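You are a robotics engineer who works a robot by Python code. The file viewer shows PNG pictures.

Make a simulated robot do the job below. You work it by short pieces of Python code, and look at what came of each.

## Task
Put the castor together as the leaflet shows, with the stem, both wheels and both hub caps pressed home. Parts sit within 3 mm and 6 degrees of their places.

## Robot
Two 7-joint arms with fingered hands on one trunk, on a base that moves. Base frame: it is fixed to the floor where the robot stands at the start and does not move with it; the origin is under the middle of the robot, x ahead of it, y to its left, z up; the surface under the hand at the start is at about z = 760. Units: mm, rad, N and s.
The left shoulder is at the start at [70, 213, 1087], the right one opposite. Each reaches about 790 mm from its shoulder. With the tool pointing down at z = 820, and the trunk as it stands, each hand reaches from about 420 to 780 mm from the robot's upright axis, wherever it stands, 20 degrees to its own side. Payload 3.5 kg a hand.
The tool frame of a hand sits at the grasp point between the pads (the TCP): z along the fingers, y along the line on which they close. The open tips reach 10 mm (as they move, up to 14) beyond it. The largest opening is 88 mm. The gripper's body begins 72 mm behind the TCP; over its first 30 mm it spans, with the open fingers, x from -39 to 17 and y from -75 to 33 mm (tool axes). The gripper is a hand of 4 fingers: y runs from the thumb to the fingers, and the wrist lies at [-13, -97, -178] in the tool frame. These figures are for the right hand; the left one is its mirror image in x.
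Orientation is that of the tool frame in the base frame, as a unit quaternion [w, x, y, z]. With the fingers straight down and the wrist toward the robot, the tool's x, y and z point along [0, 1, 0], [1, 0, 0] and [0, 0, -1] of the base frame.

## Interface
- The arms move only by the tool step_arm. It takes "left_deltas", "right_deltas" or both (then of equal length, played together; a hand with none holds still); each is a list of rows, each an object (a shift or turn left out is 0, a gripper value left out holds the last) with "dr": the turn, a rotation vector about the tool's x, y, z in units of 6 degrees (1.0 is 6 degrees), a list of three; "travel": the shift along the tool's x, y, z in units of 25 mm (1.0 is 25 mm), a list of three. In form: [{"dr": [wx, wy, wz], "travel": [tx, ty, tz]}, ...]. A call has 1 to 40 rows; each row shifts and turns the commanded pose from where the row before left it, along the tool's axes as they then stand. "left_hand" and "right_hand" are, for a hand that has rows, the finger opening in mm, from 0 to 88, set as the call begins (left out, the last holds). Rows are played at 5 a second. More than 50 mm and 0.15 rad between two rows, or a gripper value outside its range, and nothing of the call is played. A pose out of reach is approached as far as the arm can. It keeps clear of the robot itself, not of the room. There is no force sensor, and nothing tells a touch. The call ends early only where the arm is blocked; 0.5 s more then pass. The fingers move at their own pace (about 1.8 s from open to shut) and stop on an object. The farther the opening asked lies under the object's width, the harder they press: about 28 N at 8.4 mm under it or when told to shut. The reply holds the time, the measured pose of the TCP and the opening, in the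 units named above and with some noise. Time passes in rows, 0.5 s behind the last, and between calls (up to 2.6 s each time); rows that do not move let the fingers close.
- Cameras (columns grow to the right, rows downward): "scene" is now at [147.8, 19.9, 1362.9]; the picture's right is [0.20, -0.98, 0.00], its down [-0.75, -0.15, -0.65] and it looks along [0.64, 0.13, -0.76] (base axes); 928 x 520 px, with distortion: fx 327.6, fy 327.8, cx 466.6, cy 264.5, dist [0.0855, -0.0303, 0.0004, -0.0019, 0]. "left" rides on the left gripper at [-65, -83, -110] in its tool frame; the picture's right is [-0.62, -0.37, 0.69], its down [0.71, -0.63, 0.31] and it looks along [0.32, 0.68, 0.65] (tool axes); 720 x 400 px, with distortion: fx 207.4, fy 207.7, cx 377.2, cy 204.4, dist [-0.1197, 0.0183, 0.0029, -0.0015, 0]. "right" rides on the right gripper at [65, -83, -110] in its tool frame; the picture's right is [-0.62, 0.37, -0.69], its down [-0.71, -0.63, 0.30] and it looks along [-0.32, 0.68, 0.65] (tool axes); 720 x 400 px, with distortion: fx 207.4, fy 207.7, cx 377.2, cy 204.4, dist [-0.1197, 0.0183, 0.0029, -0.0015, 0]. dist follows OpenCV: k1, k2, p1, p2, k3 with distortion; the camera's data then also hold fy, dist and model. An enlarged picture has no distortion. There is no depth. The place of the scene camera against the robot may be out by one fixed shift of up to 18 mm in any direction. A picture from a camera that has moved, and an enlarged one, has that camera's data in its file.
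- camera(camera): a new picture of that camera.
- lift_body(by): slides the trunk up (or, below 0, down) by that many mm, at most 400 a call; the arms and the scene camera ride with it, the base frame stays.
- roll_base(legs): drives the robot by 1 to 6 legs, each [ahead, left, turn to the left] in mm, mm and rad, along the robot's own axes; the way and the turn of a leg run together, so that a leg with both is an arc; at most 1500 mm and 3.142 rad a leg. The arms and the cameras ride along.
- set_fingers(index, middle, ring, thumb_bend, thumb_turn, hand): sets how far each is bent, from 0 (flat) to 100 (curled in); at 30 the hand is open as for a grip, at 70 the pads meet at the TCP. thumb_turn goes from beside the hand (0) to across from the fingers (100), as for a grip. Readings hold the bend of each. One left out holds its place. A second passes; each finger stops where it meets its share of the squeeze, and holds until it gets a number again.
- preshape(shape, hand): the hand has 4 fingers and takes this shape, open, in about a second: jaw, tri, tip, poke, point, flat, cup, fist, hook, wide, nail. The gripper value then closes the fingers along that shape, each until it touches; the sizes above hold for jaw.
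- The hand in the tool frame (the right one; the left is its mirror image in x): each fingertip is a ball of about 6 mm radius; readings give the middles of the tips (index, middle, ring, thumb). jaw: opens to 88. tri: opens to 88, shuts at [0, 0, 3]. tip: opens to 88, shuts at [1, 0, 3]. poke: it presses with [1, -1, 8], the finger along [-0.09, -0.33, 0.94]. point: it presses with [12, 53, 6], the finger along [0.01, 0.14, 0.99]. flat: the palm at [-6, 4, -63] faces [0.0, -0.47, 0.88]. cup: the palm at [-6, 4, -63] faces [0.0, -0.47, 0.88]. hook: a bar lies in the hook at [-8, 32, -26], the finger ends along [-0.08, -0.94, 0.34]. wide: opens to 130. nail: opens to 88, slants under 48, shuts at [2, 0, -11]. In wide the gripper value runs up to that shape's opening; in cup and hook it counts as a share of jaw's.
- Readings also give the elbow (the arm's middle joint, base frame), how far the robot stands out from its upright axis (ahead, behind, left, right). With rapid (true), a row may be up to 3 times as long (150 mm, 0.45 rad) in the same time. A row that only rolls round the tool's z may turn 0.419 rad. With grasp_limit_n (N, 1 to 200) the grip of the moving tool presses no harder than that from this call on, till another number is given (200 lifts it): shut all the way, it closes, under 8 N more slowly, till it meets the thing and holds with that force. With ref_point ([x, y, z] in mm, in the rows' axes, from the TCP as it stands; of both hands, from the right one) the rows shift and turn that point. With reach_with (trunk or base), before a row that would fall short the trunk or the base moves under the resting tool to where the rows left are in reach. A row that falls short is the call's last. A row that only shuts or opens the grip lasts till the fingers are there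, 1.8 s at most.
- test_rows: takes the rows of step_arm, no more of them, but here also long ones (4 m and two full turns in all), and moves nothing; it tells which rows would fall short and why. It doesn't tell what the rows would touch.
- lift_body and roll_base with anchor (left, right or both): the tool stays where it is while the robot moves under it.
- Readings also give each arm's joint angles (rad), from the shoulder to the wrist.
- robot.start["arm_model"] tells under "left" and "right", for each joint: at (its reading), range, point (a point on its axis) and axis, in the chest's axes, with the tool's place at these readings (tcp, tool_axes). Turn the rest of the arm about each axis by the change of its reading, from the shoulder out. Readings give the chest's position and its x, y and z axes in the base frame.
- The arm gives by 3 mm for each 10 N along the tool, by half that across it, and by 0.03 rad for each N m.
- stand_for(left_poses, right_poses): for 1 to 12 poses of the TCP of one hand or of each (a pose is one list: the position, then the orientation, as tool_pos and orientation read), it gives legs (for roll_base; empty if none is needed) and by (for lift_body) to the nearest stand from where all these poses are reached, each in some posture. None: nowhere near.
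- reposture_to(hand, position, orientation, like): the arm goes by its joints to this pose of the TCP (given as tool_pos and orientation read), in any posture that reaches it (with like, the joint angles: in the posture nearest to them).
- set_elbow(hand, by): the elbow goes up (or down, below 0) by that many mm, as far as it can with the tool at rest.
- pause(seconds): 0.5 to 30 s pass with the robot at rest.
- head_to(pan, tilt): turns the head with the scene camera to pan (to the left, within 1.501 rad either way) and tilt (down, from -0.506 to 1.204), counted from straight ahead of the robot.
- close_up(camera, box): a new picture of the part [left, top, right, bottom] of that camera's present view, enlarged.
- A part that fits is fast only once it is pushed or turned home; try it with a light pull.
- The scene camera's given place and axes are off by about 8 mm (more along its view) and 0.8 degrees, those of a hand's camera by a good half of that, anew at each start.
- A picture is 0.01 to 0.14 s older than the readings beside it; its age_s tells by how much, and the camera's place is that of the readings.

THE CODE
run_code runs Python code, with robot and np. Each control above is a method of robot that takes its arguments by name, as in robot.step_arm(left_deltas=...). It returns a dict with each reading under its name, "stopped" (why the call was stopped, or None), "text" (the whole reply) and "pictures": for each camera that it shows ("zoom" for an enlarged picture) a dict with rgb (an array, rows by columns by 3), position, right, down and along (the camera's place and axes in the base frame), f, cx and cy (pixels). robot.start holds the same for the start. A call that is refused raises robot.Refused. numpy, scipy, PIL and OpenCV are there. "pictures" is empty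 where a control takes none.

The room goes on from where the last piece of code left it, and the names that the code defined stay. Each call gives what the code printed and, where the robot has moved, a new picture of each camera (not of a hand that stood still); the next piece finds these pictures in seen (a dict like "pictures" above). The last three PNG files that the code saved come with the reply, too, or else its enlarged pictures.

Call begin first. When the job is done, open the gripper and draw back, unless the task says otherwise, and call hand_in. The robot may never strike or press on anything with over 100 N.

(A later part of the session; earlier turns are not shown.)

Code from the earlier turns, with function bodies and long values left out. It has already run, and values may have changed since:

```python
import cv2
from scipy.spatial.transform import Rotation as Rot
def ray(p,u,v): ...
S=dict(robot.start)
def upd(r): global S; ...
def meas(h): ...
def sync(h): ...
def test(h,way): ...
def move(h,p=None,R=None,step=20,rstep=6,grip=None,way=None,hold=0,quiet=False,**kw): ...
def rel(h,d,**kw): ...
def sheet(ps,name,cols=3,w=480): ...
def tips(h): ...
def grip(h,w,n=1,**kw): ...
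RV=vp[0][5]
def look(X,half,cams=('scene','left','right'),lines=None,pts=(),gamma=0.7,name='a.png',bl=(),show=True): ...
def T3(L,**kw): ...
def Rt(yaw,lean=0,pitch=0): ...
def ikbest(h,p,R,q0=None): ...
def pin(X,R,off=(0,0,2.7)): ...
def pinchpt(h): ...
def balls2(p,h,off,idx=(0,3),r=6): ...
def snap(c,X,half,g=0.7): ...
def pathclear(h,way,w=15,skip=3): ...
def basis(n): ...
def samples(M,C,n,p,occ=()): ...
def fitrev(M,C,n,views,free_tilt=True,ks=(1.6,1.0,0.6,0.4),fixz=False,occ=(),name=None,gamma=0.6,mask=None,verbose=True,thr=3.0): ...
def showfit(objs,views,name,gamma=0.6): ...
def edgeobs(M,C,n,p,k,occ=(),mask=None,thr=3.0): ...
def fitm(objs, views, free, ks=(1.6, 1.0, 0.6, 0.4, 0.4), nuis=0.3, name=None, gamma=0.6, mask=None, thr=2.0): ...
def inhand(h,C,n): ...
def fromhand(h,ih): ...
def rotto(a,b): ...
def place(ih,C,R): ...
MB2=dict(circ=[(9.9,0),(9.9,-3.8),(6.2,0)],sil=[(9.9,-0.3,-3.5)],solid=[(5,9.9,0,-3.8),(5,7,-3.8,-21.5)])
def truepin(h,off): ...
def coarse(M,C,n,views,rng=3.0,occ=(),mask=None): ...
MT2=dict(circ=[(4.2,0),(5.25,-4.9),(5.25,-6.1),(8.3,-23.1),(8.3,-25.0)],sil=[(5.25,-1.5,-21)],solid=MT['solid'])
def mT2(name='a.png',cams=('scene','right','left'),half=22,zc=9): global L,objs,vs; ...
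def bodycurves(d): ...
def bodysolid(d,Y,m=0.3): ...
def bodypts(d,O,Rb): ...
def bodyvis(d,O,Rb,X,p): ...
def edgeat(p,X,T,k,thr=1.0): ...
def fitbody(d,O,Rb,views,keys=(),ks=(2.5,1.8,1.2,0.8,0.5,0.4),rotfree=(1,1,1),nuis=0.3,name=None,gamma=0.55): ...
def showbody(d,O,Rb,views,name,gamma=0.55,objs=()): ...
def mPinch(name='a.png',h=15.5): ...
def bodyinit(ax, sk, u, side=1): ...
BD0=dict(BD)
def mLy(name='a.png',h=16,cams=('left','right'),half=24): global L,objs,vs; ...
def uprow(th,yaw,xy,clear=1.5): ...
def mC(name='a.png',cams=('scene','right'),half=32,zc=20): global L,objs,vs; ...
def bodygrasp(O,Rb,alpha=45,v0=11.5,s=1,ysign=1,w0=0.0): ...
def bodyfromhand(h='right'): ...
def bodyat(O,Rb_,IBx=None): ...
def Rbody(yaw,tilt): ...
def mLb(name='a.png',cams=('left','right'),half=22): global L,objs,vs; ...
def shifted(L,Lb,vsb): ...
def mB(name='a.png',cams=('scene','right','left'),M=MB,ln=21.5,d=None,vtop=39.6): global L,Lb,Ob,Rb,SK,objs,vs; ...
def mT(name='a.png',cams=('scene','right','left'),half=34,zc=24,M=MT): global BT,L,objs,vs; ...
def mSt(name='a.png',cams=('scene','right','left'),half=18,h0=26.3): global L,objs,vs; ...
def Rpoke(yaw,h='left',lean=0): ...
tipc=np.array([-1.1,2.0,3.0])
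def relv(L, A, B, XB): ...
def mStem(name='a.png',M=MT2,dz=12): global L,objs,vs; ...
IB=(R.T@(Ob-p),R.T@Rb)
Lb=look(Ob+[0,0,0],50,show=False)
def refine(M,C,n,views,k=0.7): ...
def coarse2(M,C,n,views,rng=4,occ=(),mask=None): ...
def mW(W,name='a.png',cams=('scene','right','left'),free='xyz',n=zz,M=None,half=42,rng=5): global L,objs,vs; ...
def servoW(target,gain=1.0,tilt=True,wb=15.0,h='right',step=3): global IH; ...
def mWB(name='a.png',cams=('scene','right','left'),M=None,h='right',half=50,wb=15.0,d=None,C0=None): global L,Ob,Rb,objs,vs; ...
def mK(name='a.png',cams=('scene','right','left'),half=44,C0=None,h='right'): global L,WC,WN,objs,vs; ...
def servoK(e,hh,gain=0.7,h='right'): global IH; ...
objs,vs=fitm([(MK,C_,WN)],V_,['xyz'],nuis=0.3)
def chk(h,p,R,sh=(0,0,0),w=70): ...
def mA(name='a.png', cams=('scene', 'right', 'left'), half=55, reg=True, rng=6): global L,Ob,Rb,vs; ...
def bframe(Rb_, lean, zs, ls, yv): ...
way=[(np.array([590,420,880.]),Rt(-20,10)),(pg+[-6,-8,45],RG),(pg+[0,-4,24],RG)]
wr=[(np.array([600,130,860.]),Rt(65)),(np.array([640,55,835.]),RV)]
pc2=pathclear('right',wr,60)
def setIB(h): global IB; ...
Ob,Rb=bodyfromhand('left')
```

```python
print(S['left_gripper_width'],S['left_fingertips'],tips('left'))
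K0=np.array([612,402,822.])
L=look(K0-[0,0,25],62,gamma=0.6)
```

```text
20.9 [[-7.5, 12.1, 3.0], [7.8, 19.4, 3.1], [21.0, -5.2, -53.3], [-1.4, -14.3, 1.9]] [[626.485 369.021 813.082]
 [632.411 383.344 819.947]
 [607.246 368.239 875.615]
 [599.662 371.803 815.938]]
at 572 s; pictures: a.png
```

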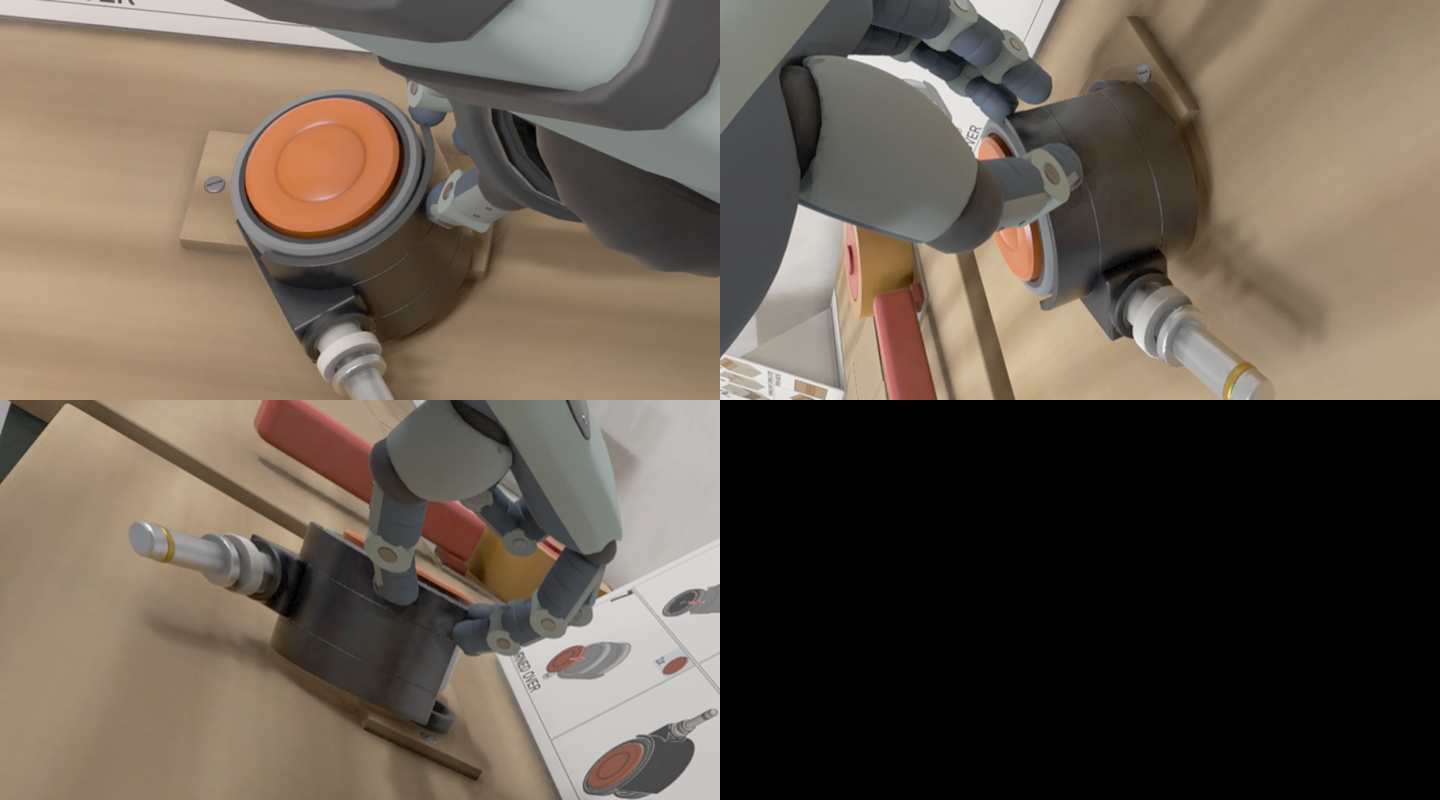

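```python
from scipy.optimize import least_squares
def initpose(L,obs,O0,R0):
    # obs: list of (cam,(u,v),body point)
    def f(x):
        R=Rot.from_rotvec(x[3:]).as_matrix()@R0;r=[]
        for c,uv,P in obs:
            X=x[:3]+R@np.array(P,float);o,d=ray(L[c],*(np.array(uv,float)%[720,400]));r+=list(np.cross(X-o,d))
        return r
    s=least_squares(f,np.r_[O0,0,0,0],loss='soft_l1');print('rms',np.sqrt(np.mean(np.square(s.fun))).round(2))
    return s.x[:3],Rot.from_rotvec(s.x[3:]).as_matrix()@R0
obs=[('scene',(321,165),(0,0,28.5)),('scene',(348,343),(20.7,41.5,0)),('left',(1163,315),(20.7,41.5,0)),('right',(250,566),(20.7,41.5,0)),('right',(143,539),(20.7,69.5,0)),('left',(1238,378),(20.7,64,0)),
     ('right',(310,521),(28.5,16.6,24.8)),('left',(1045,310),(29.6,17.1,24.8)),('right',(428,725),(-34,3.6,-24.8))]
Ob,Rb=initpose(L,obs,[612,402,795],Rbody(120,90));print(Ob,Rb.T.round(3))
mA(reg=False,half=60)
print(((tips('left')-Ob)@Rb).round(1))
t=np.radians(np.linspace(30,174,9));print('hood lower edge',(Ob+np.c_[33*np.cos(t),33*np.sin(t),-24.8+0*t]@Rb.T).round(1))
print('axle tip',(Ob-20.3*Rb[:,2]).round(1))
web=np.array([[31.7,-8.9],[19.7,-20.9],[-13.6,-20.9],[-29.8,-1],[31.7,37]]);print('web',(Ob+np.c_[web,-10.9+0*web[:,0]]@Rb.T).round(1))
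```

```text
rms 1.49
[610.923 404.215 792.267] [[-0.531  0.829 -0.172]
 [-0.839 -0.543 -0.028]
 [-0.117  0.13   0.985]]
body O [612.4  405.45 790.59] u [-0.542  0.822 -0.173] v [-0.839 -0.542  0.056] w [-0.048  0.176  0.983] inl 283 / 450 shifts [[1.1, 0.7, 0.9], [-0.3, -0.3, -0.9], [-0.8, -0.4, 0.0]]
[[-41.5   9.2  15. ]
 [-34.1  -3.2  24. ]
 [-42.5  29.2  77.3]
 [-25.1  30.3  19.6]]
hood lower edge [[584.2 415.6 762.2]
 [581.  406.  763.7]
 [581.  395.8 765.6]
 [584.2 386.1 767.4]
 [590.2 378.  769.2]
 [598.6 372.  770.7]
 [608.4 369.  771.7]
 [618.7 369.  772.2]
 [628.5 372.2 772.1]]
axle tip [613.4 401.9 770.6]
web [[603.2 434.4 773.9]
 [619.8 431.  775.3]
 [637.8 403.7 781.1]
 [629.9 379.6 785. ]
 [564.7 409.5 776.4]]
at 572 s; pictures: a.png
```

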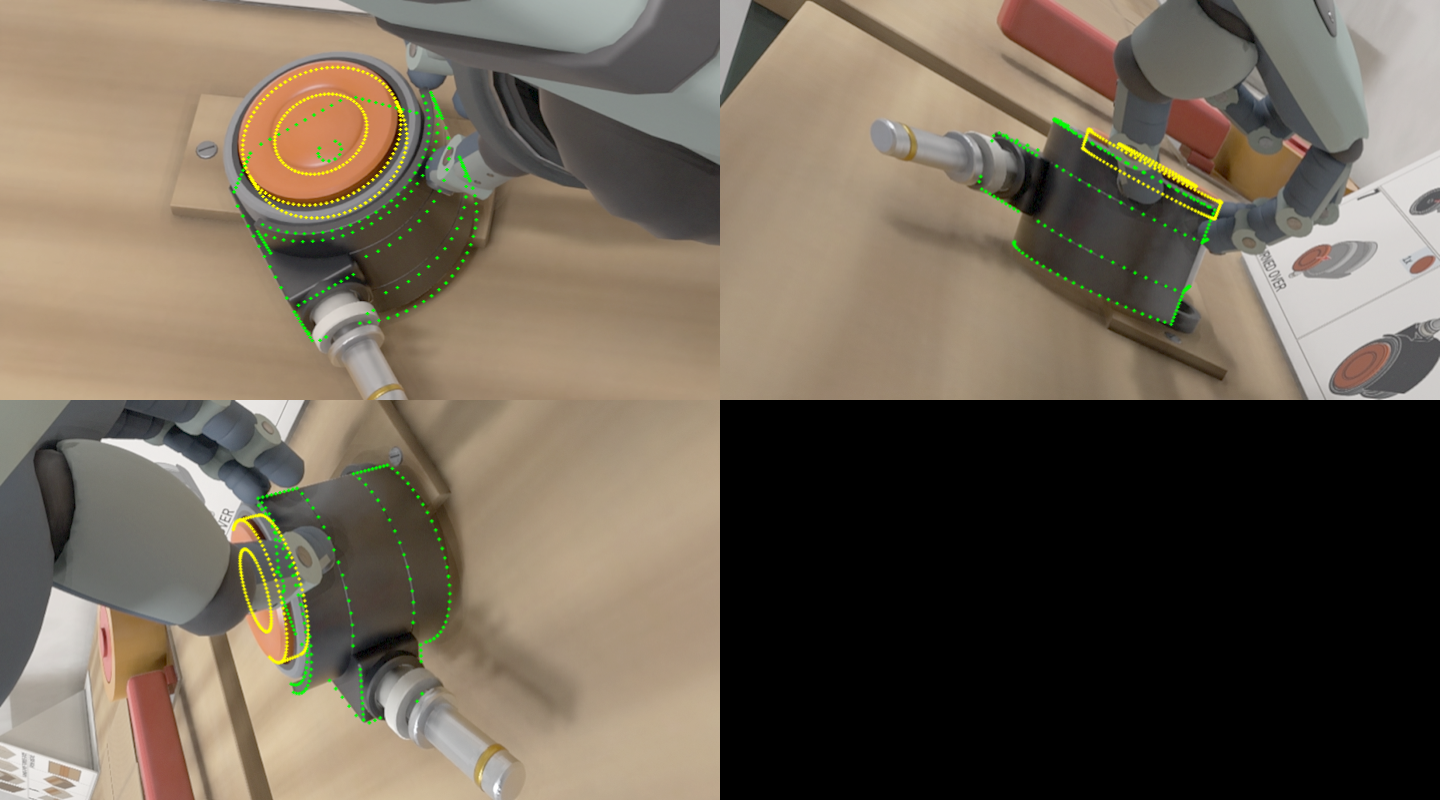

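```python
rel('left',[0.5,0,-5.5],step=1.5,hold=1)
grip('left',32,4);grip('left',50,3)
rel('left',[0,-18,8],step=5)
rel('left',[-10,-10,45],step=10)
Ob,Rb=Ob+[0,-2,-1.5],rotto(Rb[:,2],np.array([-0.05,0.09,0.995]))@Rb
mA(half=60)
```

```text
left pos [615.  372.4 812.9] err [ 3.03   2.064 -0.471] roterr(base,deg) [0.37 0.18 0.05] w 9.2
left w 30.4 [[-7.6, 21.9, 3.9], [8.4, 21.8, 3.8], [21.1, -5.3, -45.5], [-0.5, -23.3, 3.4]] [55.0, 55.0, 95.0, 56.0, 100.0]
left w 50.2 [[-7.9, 30.7, 3.6], [6.6, 30.7, 3.8], [21.1, -5.3, -45.5], [0.2, -32.5, 3.3]] [47.0, 47.0, 95.0, 48.0, 100.0]
left pos [615.1 353.  819.2] err [ 3.13   0.664 -2.171] roterr(base,deg) [0.21 0.14 0.21] w 50.2
left pos [603.  343.8 865.5] err [ 1.03   1.464 -0.871] roterr(base,deg) [ 0.37  0.22 -0.1 ] w 50.2
body O [608.06 410.09 790.8 ] u [-0.543  0.832 -0.113] v [-0.832 -0.552 -0.061] w [-0.113  0.061  0.992] inl 362 / 536 shifts [[-1.1, 0.1, -0.6], [-0.0, -0.1, -0.4], [1.1, -0.0, 1.0]]
at 579 s; pictures: scene, left, a.png
```

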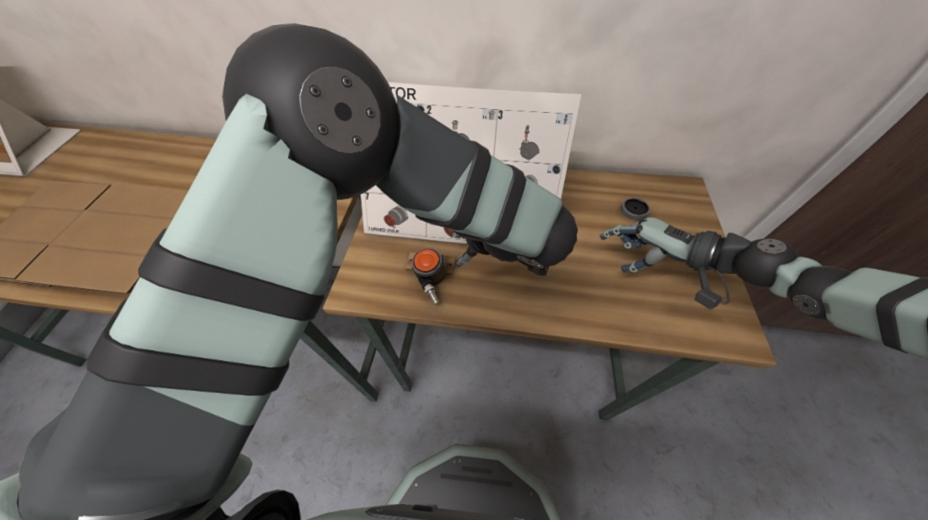

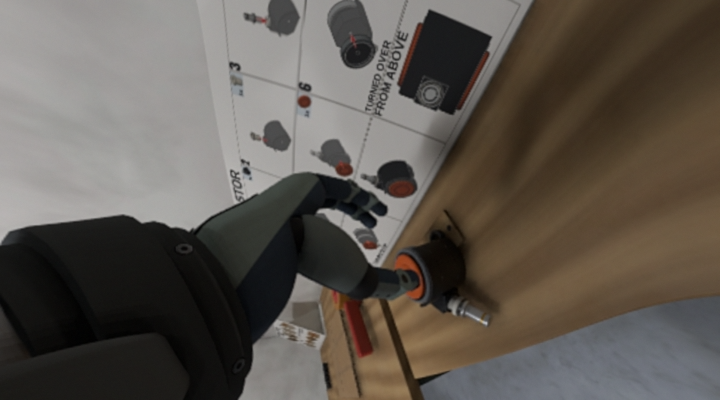

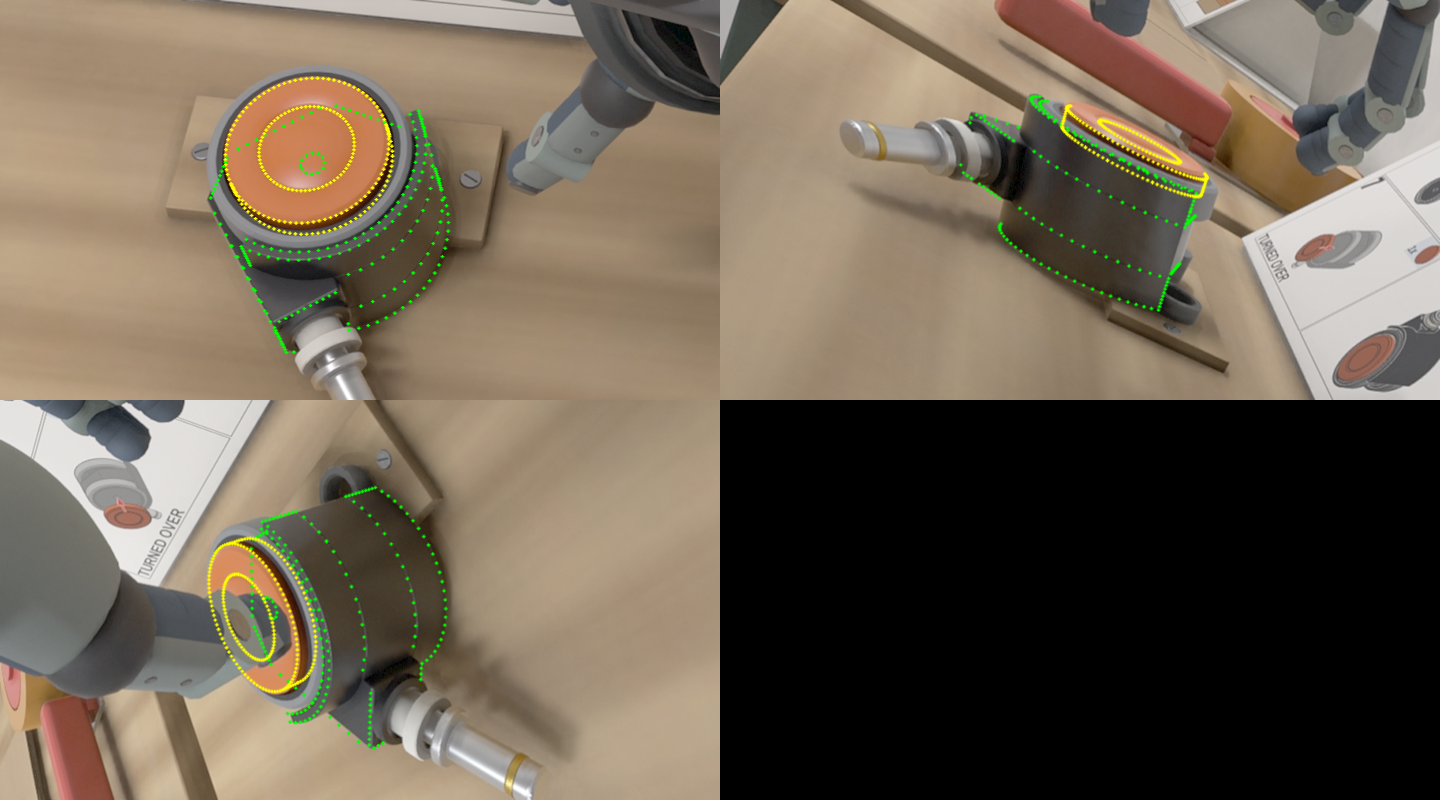

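```python
OB2,RB2=Ob.copy(),Rb.copy()
way=[(np.array([590,400,890.]),Rt(-15,5)),(np.array([560,470,900.]),Rt(-40,-10))]
print(pathclear('left',way,50),test('left',way)[:40])
move('left',way=way,step=20,grip=70)
p,R=meas('left');print(S['left_fingertips'])
L=look(p+R@[15,10,-32],36,cams=('scene','right','left'),bl=('left',))
Lc=look(Ob+Rb@[20.7,45,0],22,name='b.png',gamma=0.8)
```

```text
[[114.0, 91.0], [142.0, 117.0]] every row is in reach
left fingertips at
left pos [563.  471.  899.7] err [ 3.   1.  -0.3] roterr(base,deg) [0.2  0.11 0.23] w 71.9
[[-7.7, 39.9, 3.9], [6.5, 40.3, 4.7], [21.1, -5.3, -45.5], [0.0, -42.7, 3.5]]
at 582 s; pictures: scene, left, a.png, b.png
```

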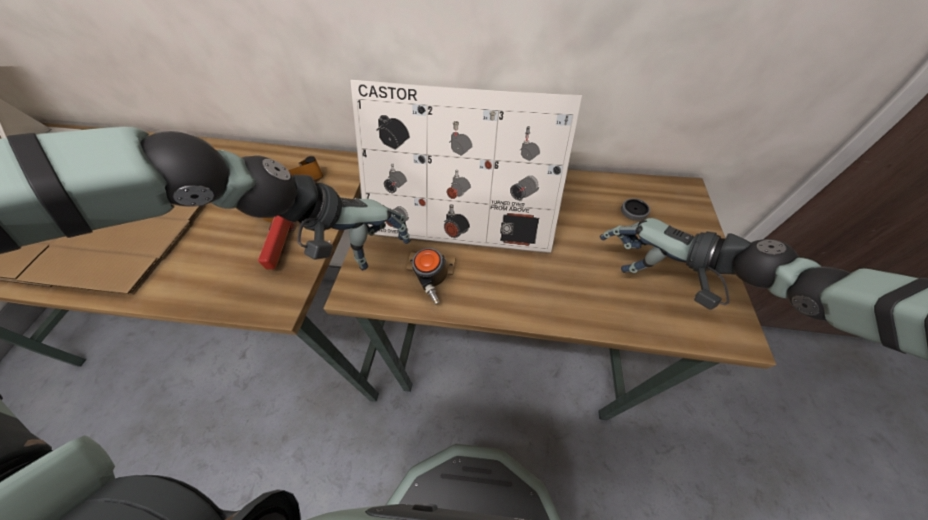

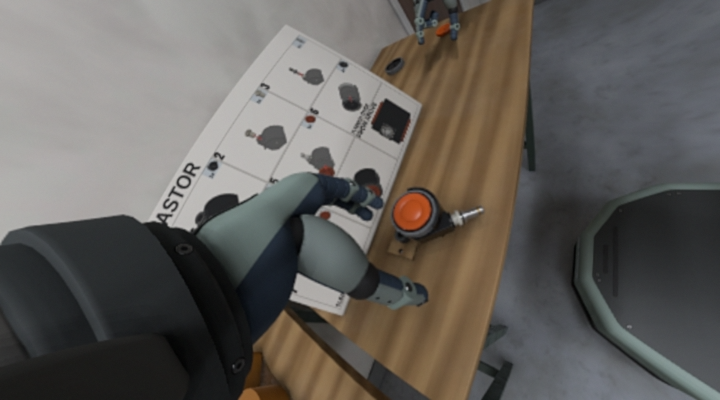

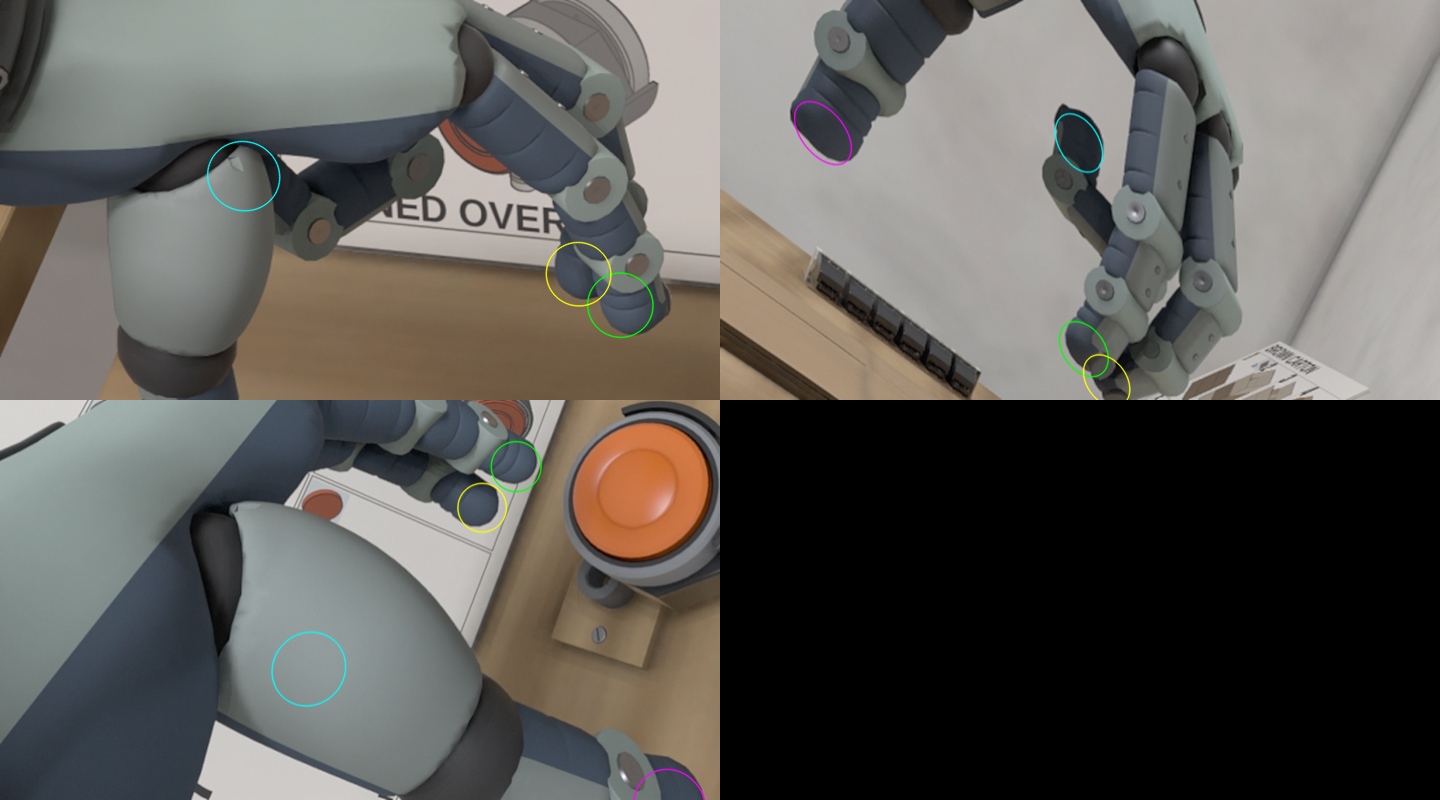

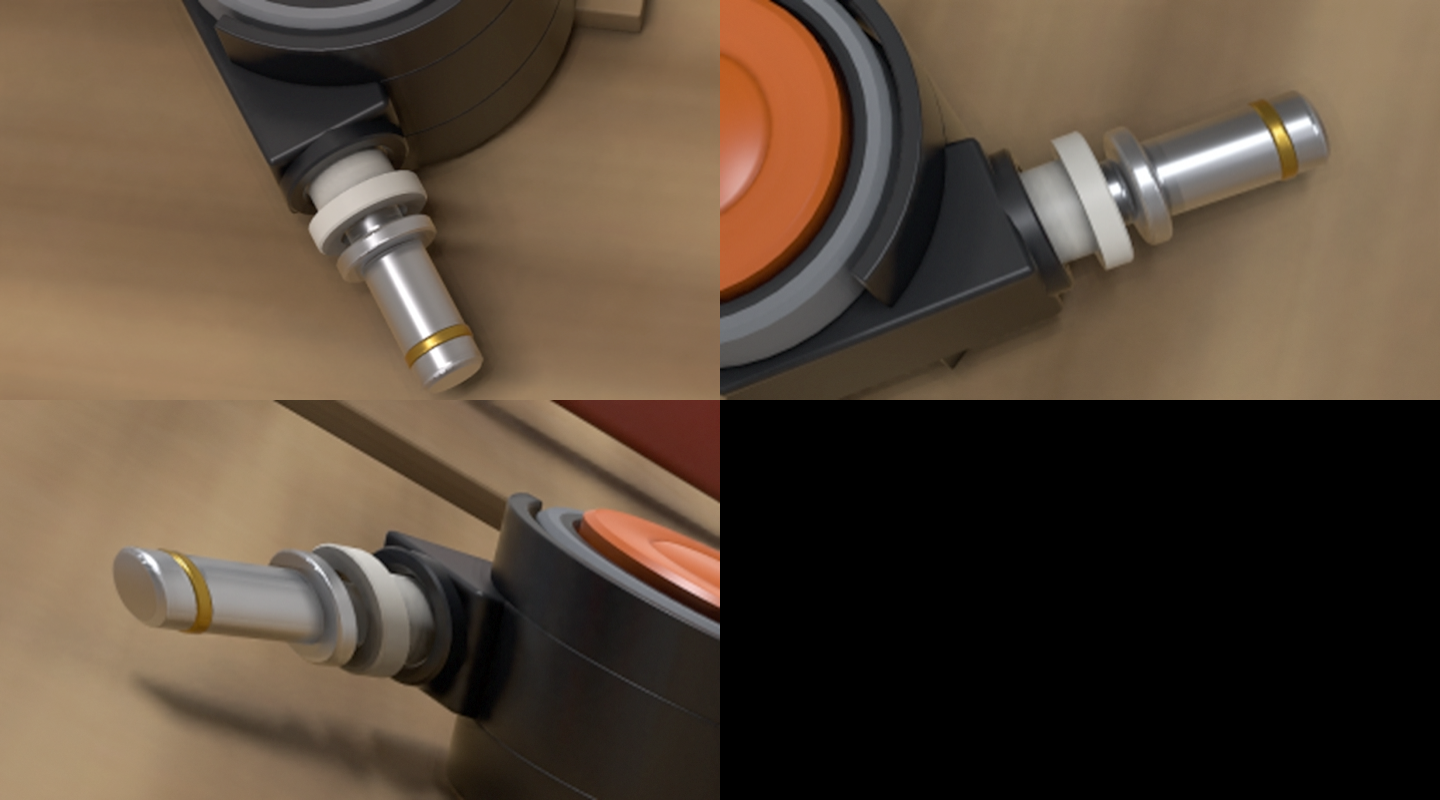

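```python
Ob,Rb=OB2.copy(),RB2.copy()
mA(name='c.png',half=50)
WC,WN=Ob+25.7*Rb[:,2],Rb[:,2].copy()
for i in range(2): e=mK(C0=(Ob+28.5*Rb[:,2],Rb[:,2]),half=36)
def stemout(O,R,V,guess=(0,0),name=None):
    B=O+R@[20.7,43.4+guess[0],0];T=O+R@[20.7,69.4+guess[1],0]
    T=coarse(MT2,T,R[:,1],V,4);B=coarse(MB2,B,R[:,1],V,3,occ=[(MT2,T,R[:,1])])
    o,v=fitm([(MB2,B,R[:,1]),(MT2,T,R[:,1])],V,['xyz','xyzt'],nuis=30,name=name)
    print('bushing top',(R.T@(o[0][1]-O)).round(1),'stem top',(R.T@(o[1][1]-O)).round(1))
print('earlier, just after laying it down:')
_,O_,R_,v_=fitbody(BD0,np.array([617.76,371.47,788.64]),Rbody(92,90),list(Lb.values()))
stemout(O_,R_,v_[1:],name='b.png')
```

```text
body O [607.92 410.23 790.64] u [-0.542  0.833 -0.114] v [-0.832 -0.55  -0.064] w [-0.116  0.06   0.991] inl 365 / 532 shifts [[0.1, 0.4, 0.2], [-0.2, -0.1, -0.5], [0.0, -0.3, 0.2]]
 obj 0 C [603.83 411.6  820.13] n [-0.127  0.04   0.991] inl ['131/195', '106/134', '137/204']
 obj 1 C [604.18 411.57 817.16] n [-0.12   0.049  0.992] inl ['199/236', '94/113', '203/233']
 view shifts [[0.2, -0.0, -0.3], [-0.1, 0.1, 0.0], [-0.1, -0.0, 0.3]]
cap underside - rim centre (lateral, height) [ 0.07 -0.04 -5.11] tilt [-0.007 -0.009 -0.001]
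 obj 0 C [603.87 411.59 820.17] n [-0.127  0.04   0.991] inl ['137/195', '109/134', '141/201']
 obj 1 C [604.26 411.53 817.17] n [-0.119  0.048  0.992] inl ['199/237', '95/114', '201/234']
 view shifts [[0.2, -0.1, -0.3], [-0.1, 0.1, -0.0], [-0.1, -0.0, 0.4]]
cap underside - rim centre (lateral, height) [ 0.04 -0.02 -5.07] tilt [-0.008 -0.008 -0.001]
earlier, just after laying it down:
body O [617.76 371.46 788.63] u [-0.031  0.999 -0.022] v [-0.999 -0.032 -0.033] w [-0.034  0.021  0.999] inl 463 / 602 shifts [[0.3, 0.9, 0.2], [0.3, -0.1, 0.4], [-0.6, -0.7, -0.7]]
 obj 0 C [571.75 391.09 786.05] n [-0.999 -0.032 -0.033] inl ['36/66', '33/63']
 obj 1 C [547.17 391.29 783.5 ] n [-0.999  0.009 -0.042] inl ['71/127', '60/111']
 view shifts [[0.0, -0.0, -0.0], [-0.0, 0.0, 0.0]]
bushing top [21.1 45.4 -0.6] stem top [22.1 70.  -2.3]
at 582 s; pictures: c.png, a.png, b.png
```

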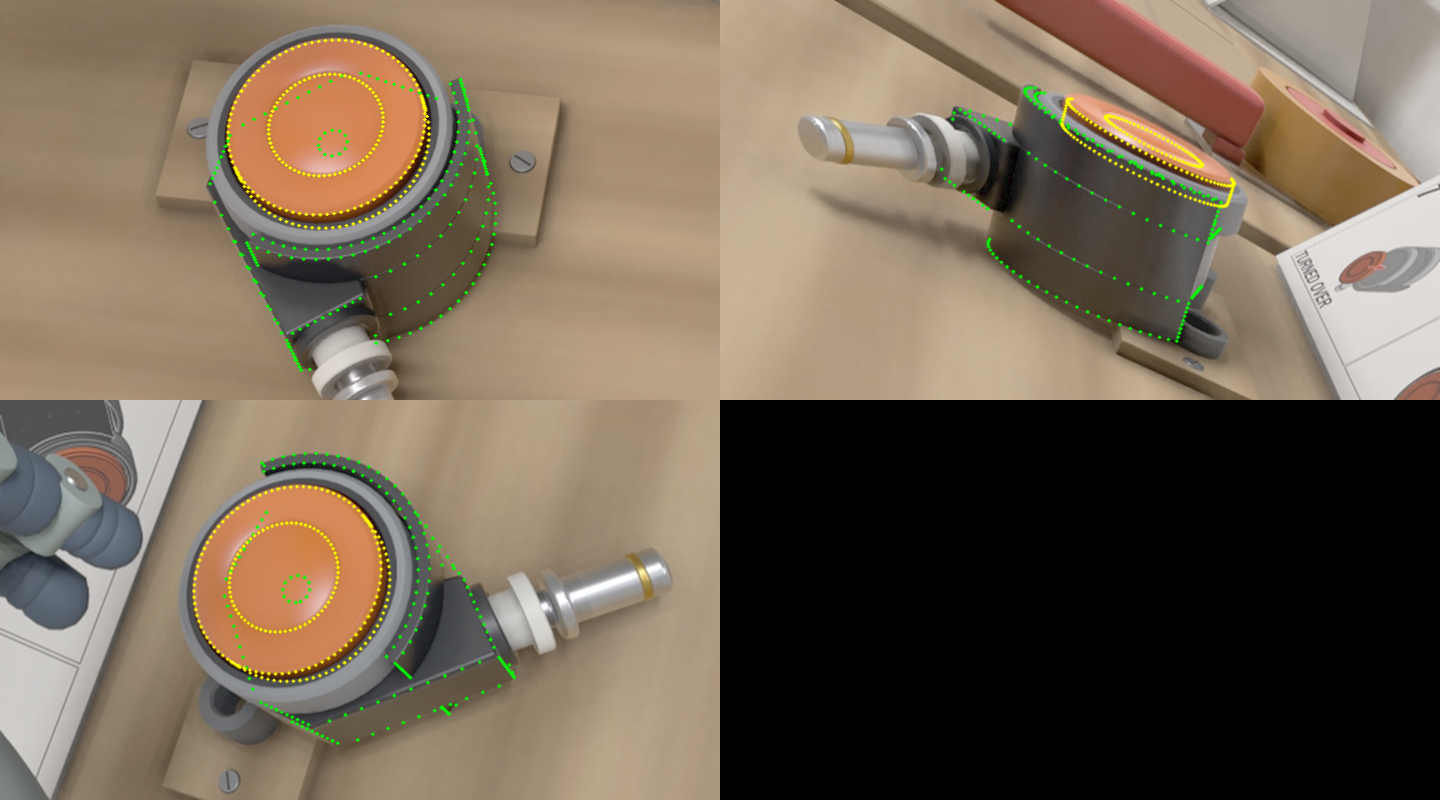

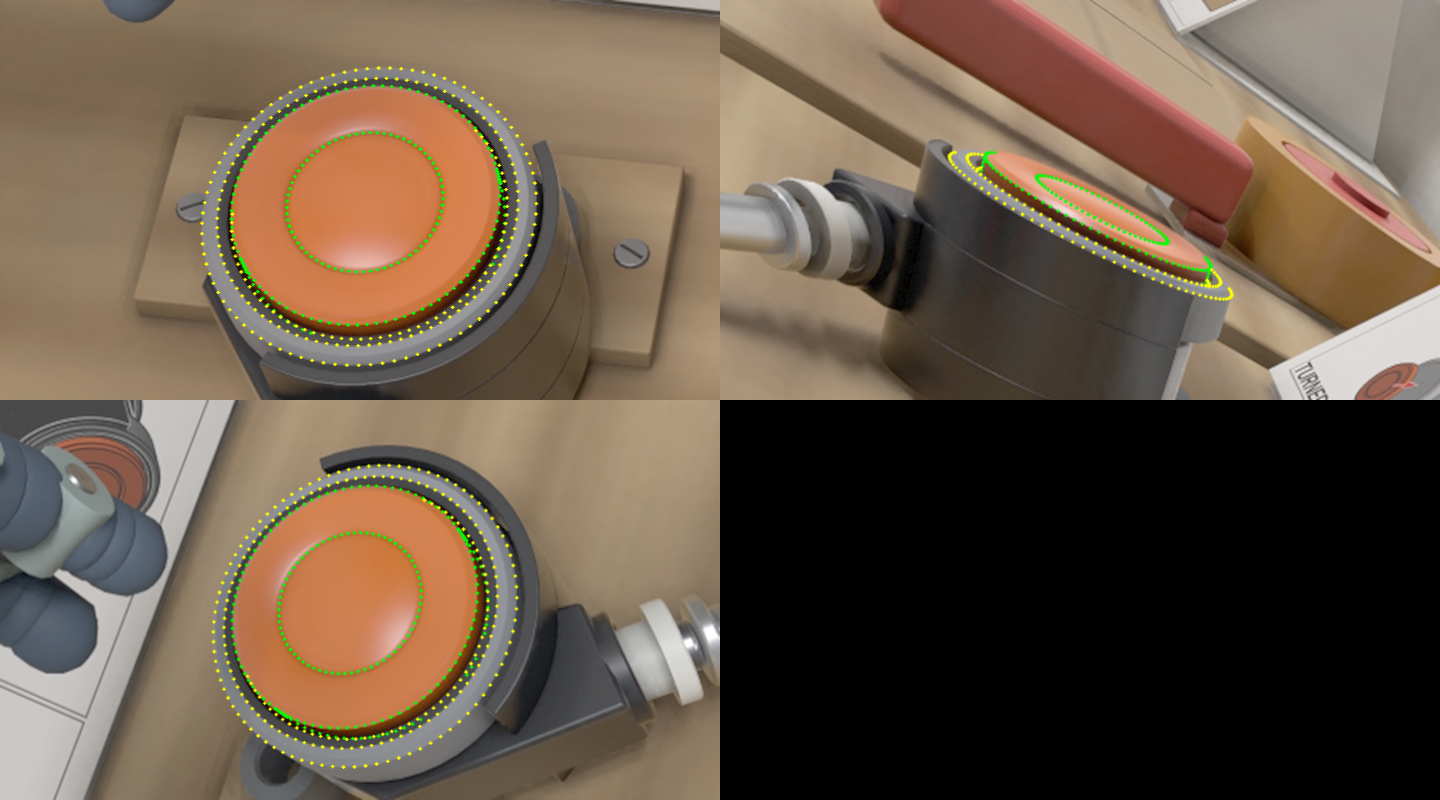

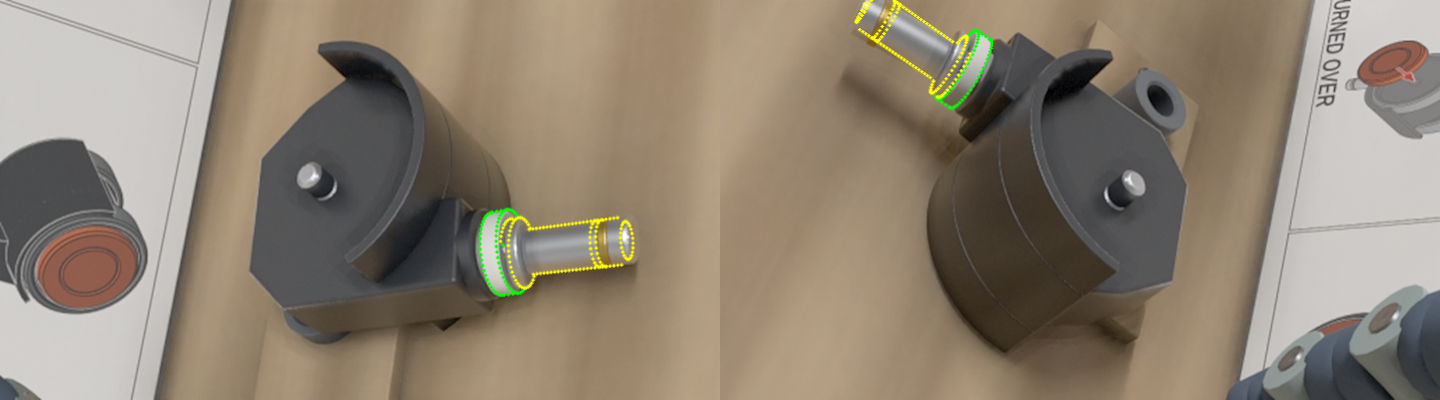

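```python
def mSO(guess,cams=('scene','right','left'),name='a.png',half=50):
    global Ob,Rb,L
    L=look(Ob+Rb@np.array([10,30,0]),half,cams=cams,show=False)
    _,Ob,Rb,V=fitbody(BD0,Ob,Rb,list(L.values()),ks=(3,2.2,1.6,1.2,0.8,0.5,0.4),nuis=0.2)
    stemout(Ob,Rb,V,guess,name)
mSO((7,12))
ims=[]
for box in ([425,108,500,165],[495,112,575,170],[362,150,430,200],[425,155,498,205]):
    z=robot.close_up(camera='scene',box=box)['pictures']['zoom'];ims.append(cv2.resize(np.asarray(z['rgb']),(720,400)))
sheet(ims,'b.png',2,720)
```

```text
body O [607.87 410.16 790.67] u [-0.542  0.833 -0.113] v [-0.832 -0.55  -0.067] w [-0.118  0.058  0.991] inl 383 / 529 shifts [[0.2, 0.4, 0.3], [0.2, -0.1, -0.6], [-0.4, -0.3, 0.3]]
 obj 0 C [555.29 399.97 783.46] n [-0.832 -0.55  -0.067] inl ['52/87', '46/77', '51/96']
 obj 1 C [532.26 384.7  777.22] n [-0.82  -0.545 -0.173] inl ['75/141', '83/149', '86/140']
 view shifts [[0.0, -0.0, 0.0], [-0.0, 0.0, 0.0], [-0.0, 0.0, -0.0]]
bushing top [20.8 49.8 -1.6] stem top [21.3 77.8 -5.9]
at 582 s; pictures: a.png, b.png
```

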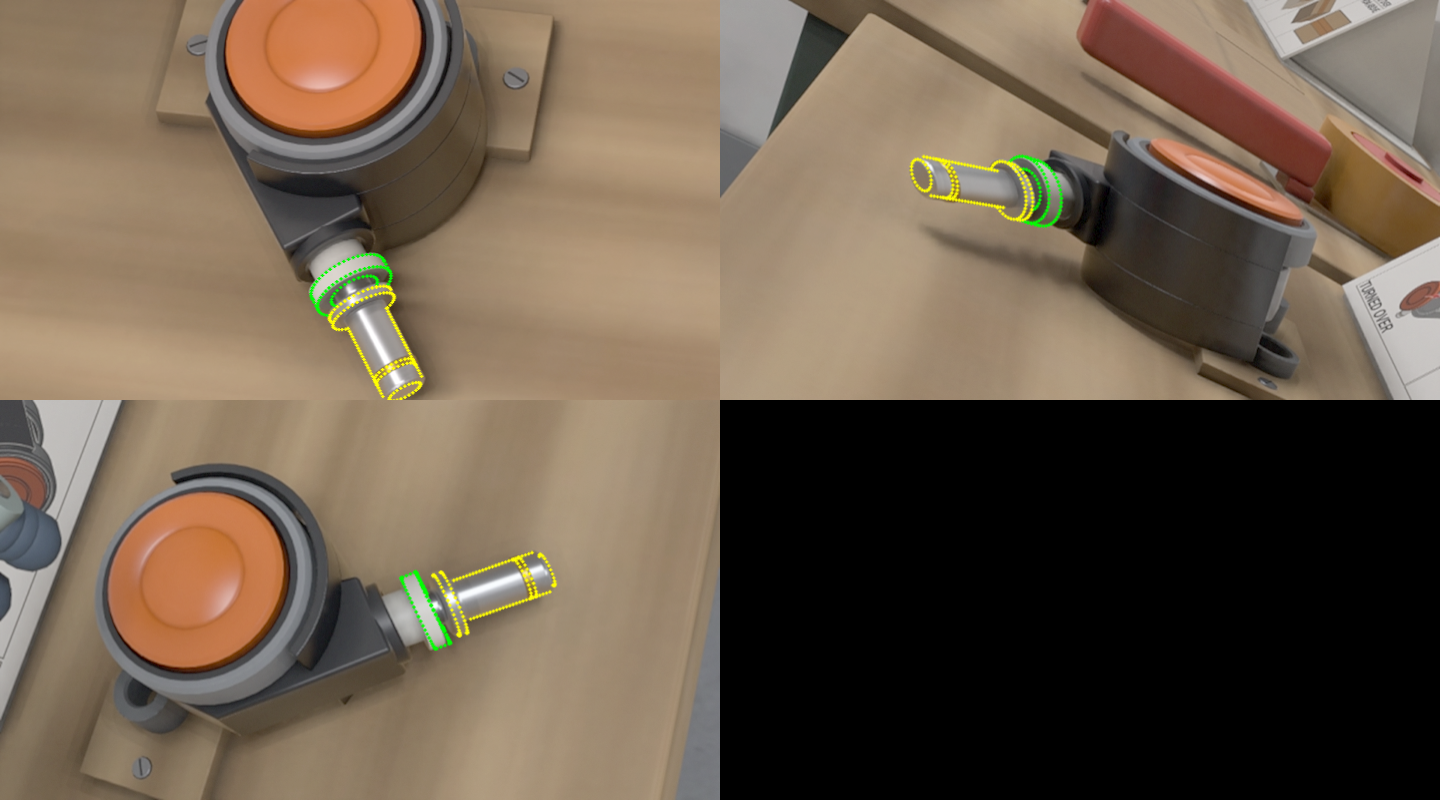

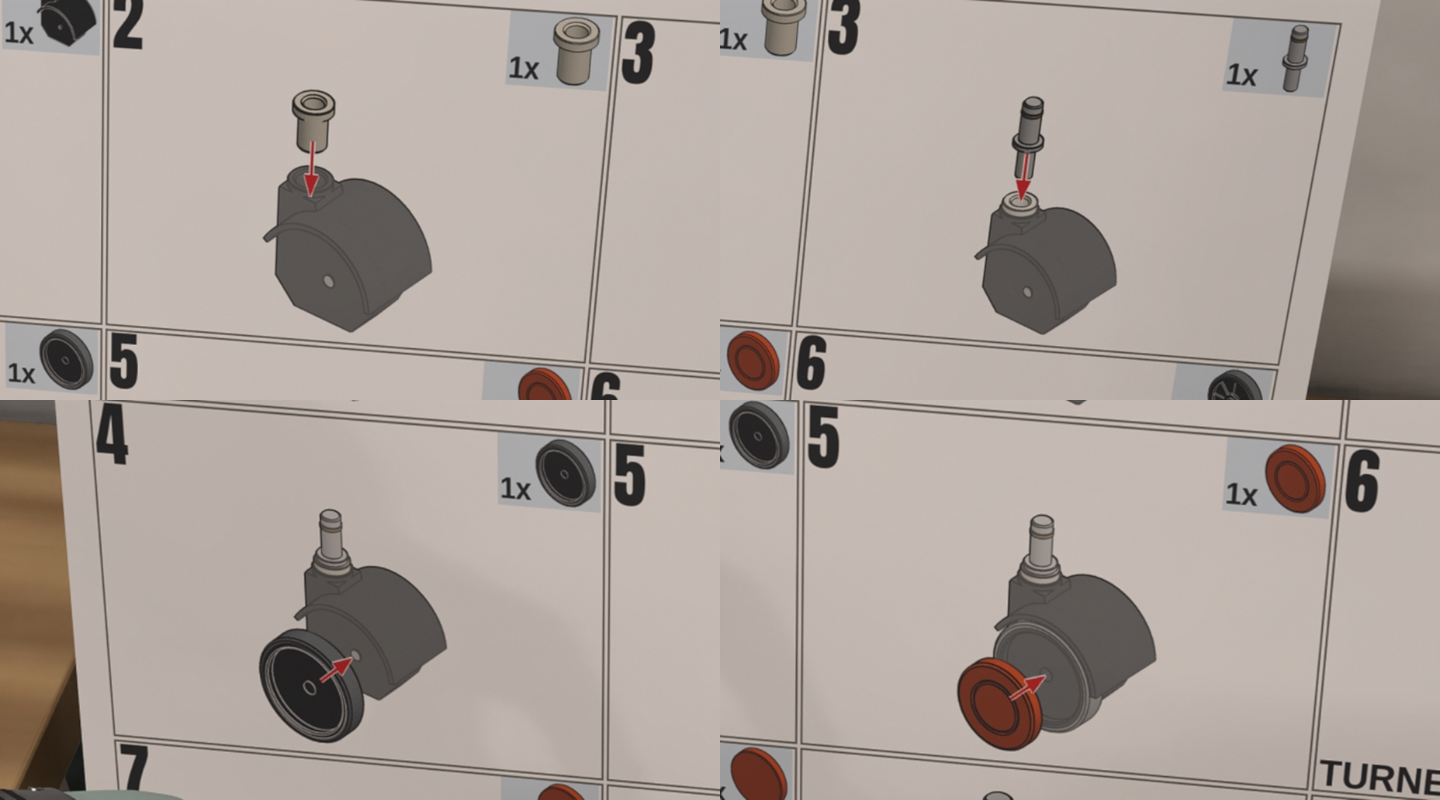

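```python
STn=objs[0][1] if False else Ob+Rb@np.array([21.3,77.8,-5.9])
vh=Rb[:,1]*[1,1,0];vh/=np.linalg.norm(vh)
RP2=Rpoke(-20)
B0=STn+16*vh+[0,0,3.0]
pp=B0-RP2@tipc
upd(robot.preshape(shape='poke',hand='left'));sync('left')
way=[(pp+[0,25,85],RP2),(pp+[0,0,30],RP2),(pp,RP2)]
pc_=pathclear('left',way,0);print(pc_,test('left',way)[:40])
move('left',way=way,step=18,hold=1,grasp_limit_n=200)
print(tips('left')[0]-B0)
L=look(STn+2*vh,34,pts=[STn],bl=('left',))
```

```text
[[113.0, 161.0], [58.0, 169.0], [28.0, 154.0]] left hand would fall short: row 4 (row 4
left pos [522.4 410.7 870.4] err [ 5.707 32.547 88.101] roterr(base,deg) [ 0.87  1.69 -2.09] w 0.1
[ 3.724 32.418 87.021]
at 585 s; pictures: scene, left, a.png
```

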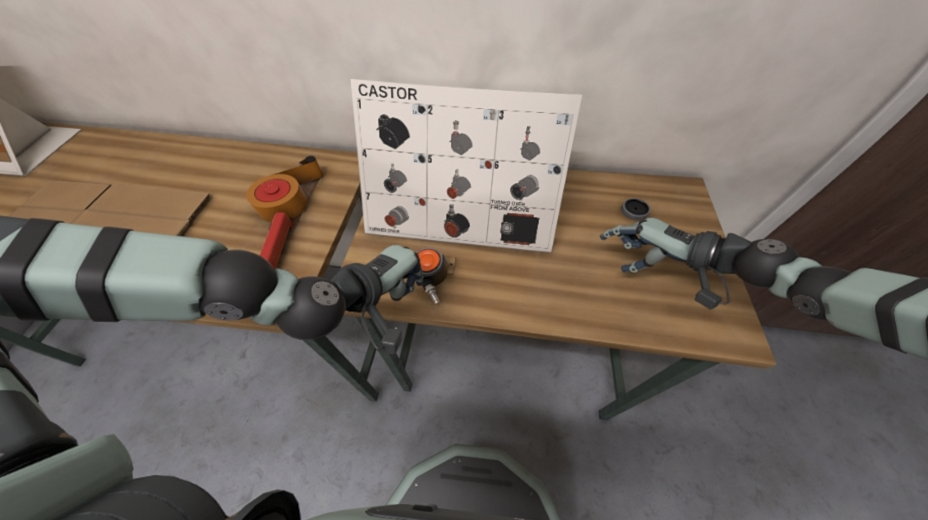

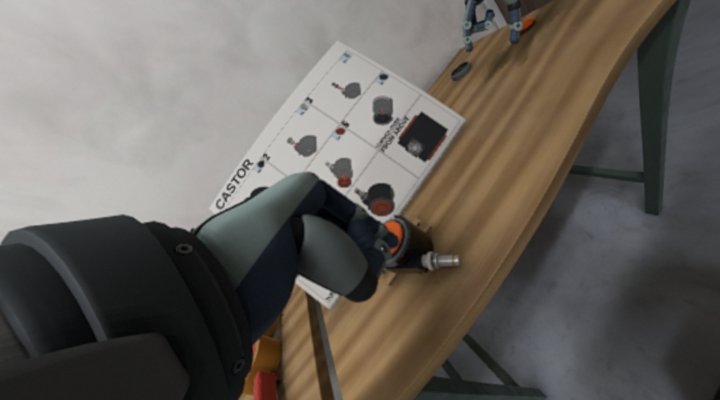

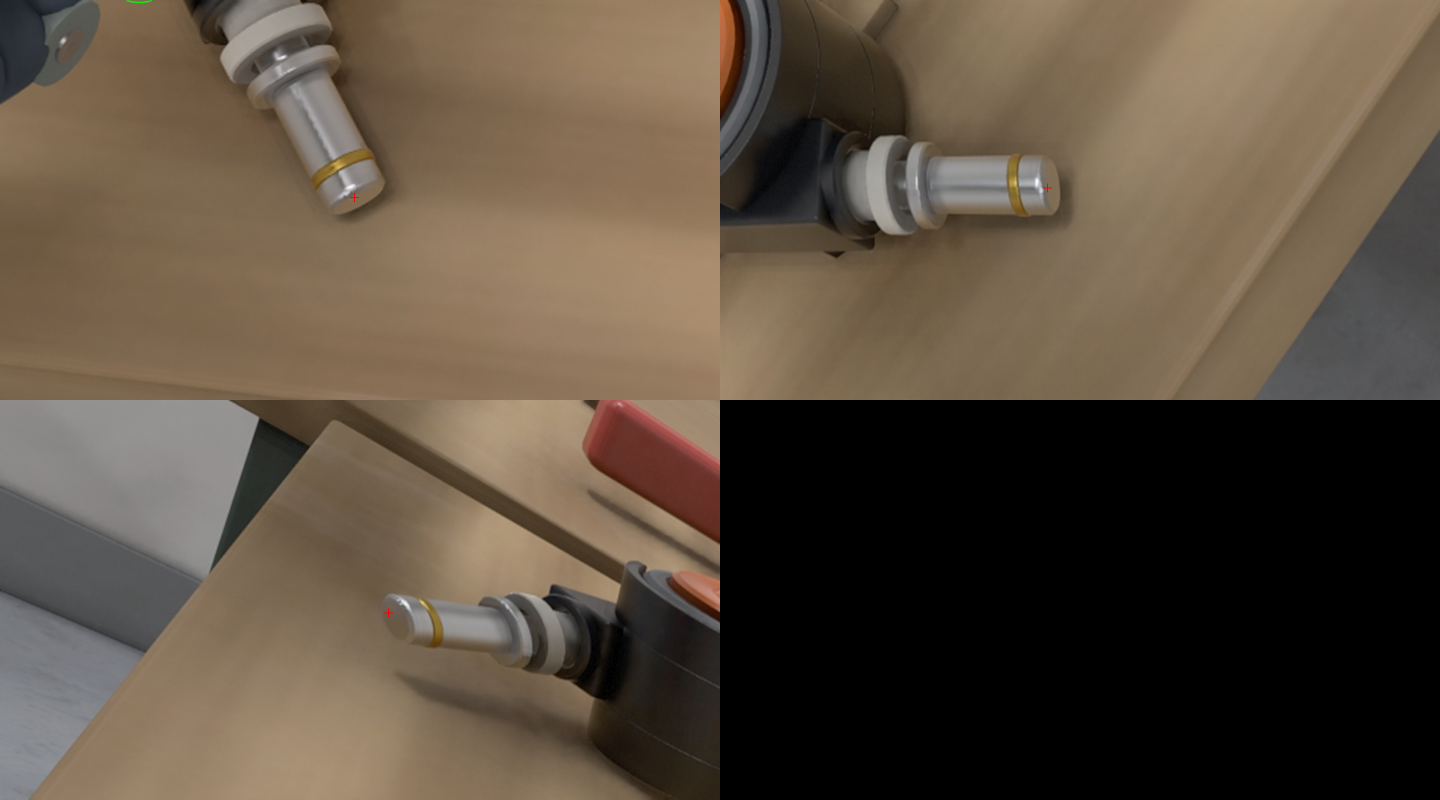

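```python
sync('left')
RP2=Rpoke(-65);pp=B0-RP2@tipc
way=[(pp+[0,25,85],RP2),(pp+[0,0,30],RP2),(pp,RP2)]
pc_=pathclear('left',way,0);t_=test('left',way);print(pc_,t_[:140])
if t_.startswith('every'):
    move('left',way=way,step=18,hold=1)
    print(tips('left')[0]-B0)
    L=look(STn+2*vh,34,pts=[STn],bl=('left',))
```

```text
[[113.0, 187.0], [58.0, 158.0], [28.0, 143.0]] every row is in reach
left fingertips at the last pose, as now bent (base frame): [[517.0, 374.0, 779.0], [522.0, 396.0, 816.0], [532.0, 407
left pos [516.6 377.5 781.3] err [-2.325 -1.577 -0.999] roterr(base,deg) [ 0.02  0.19 -0.06] w 0.1
[-3.729 -0.415 -2.029]
at 588 s; pictures: scene, left, a.png
```

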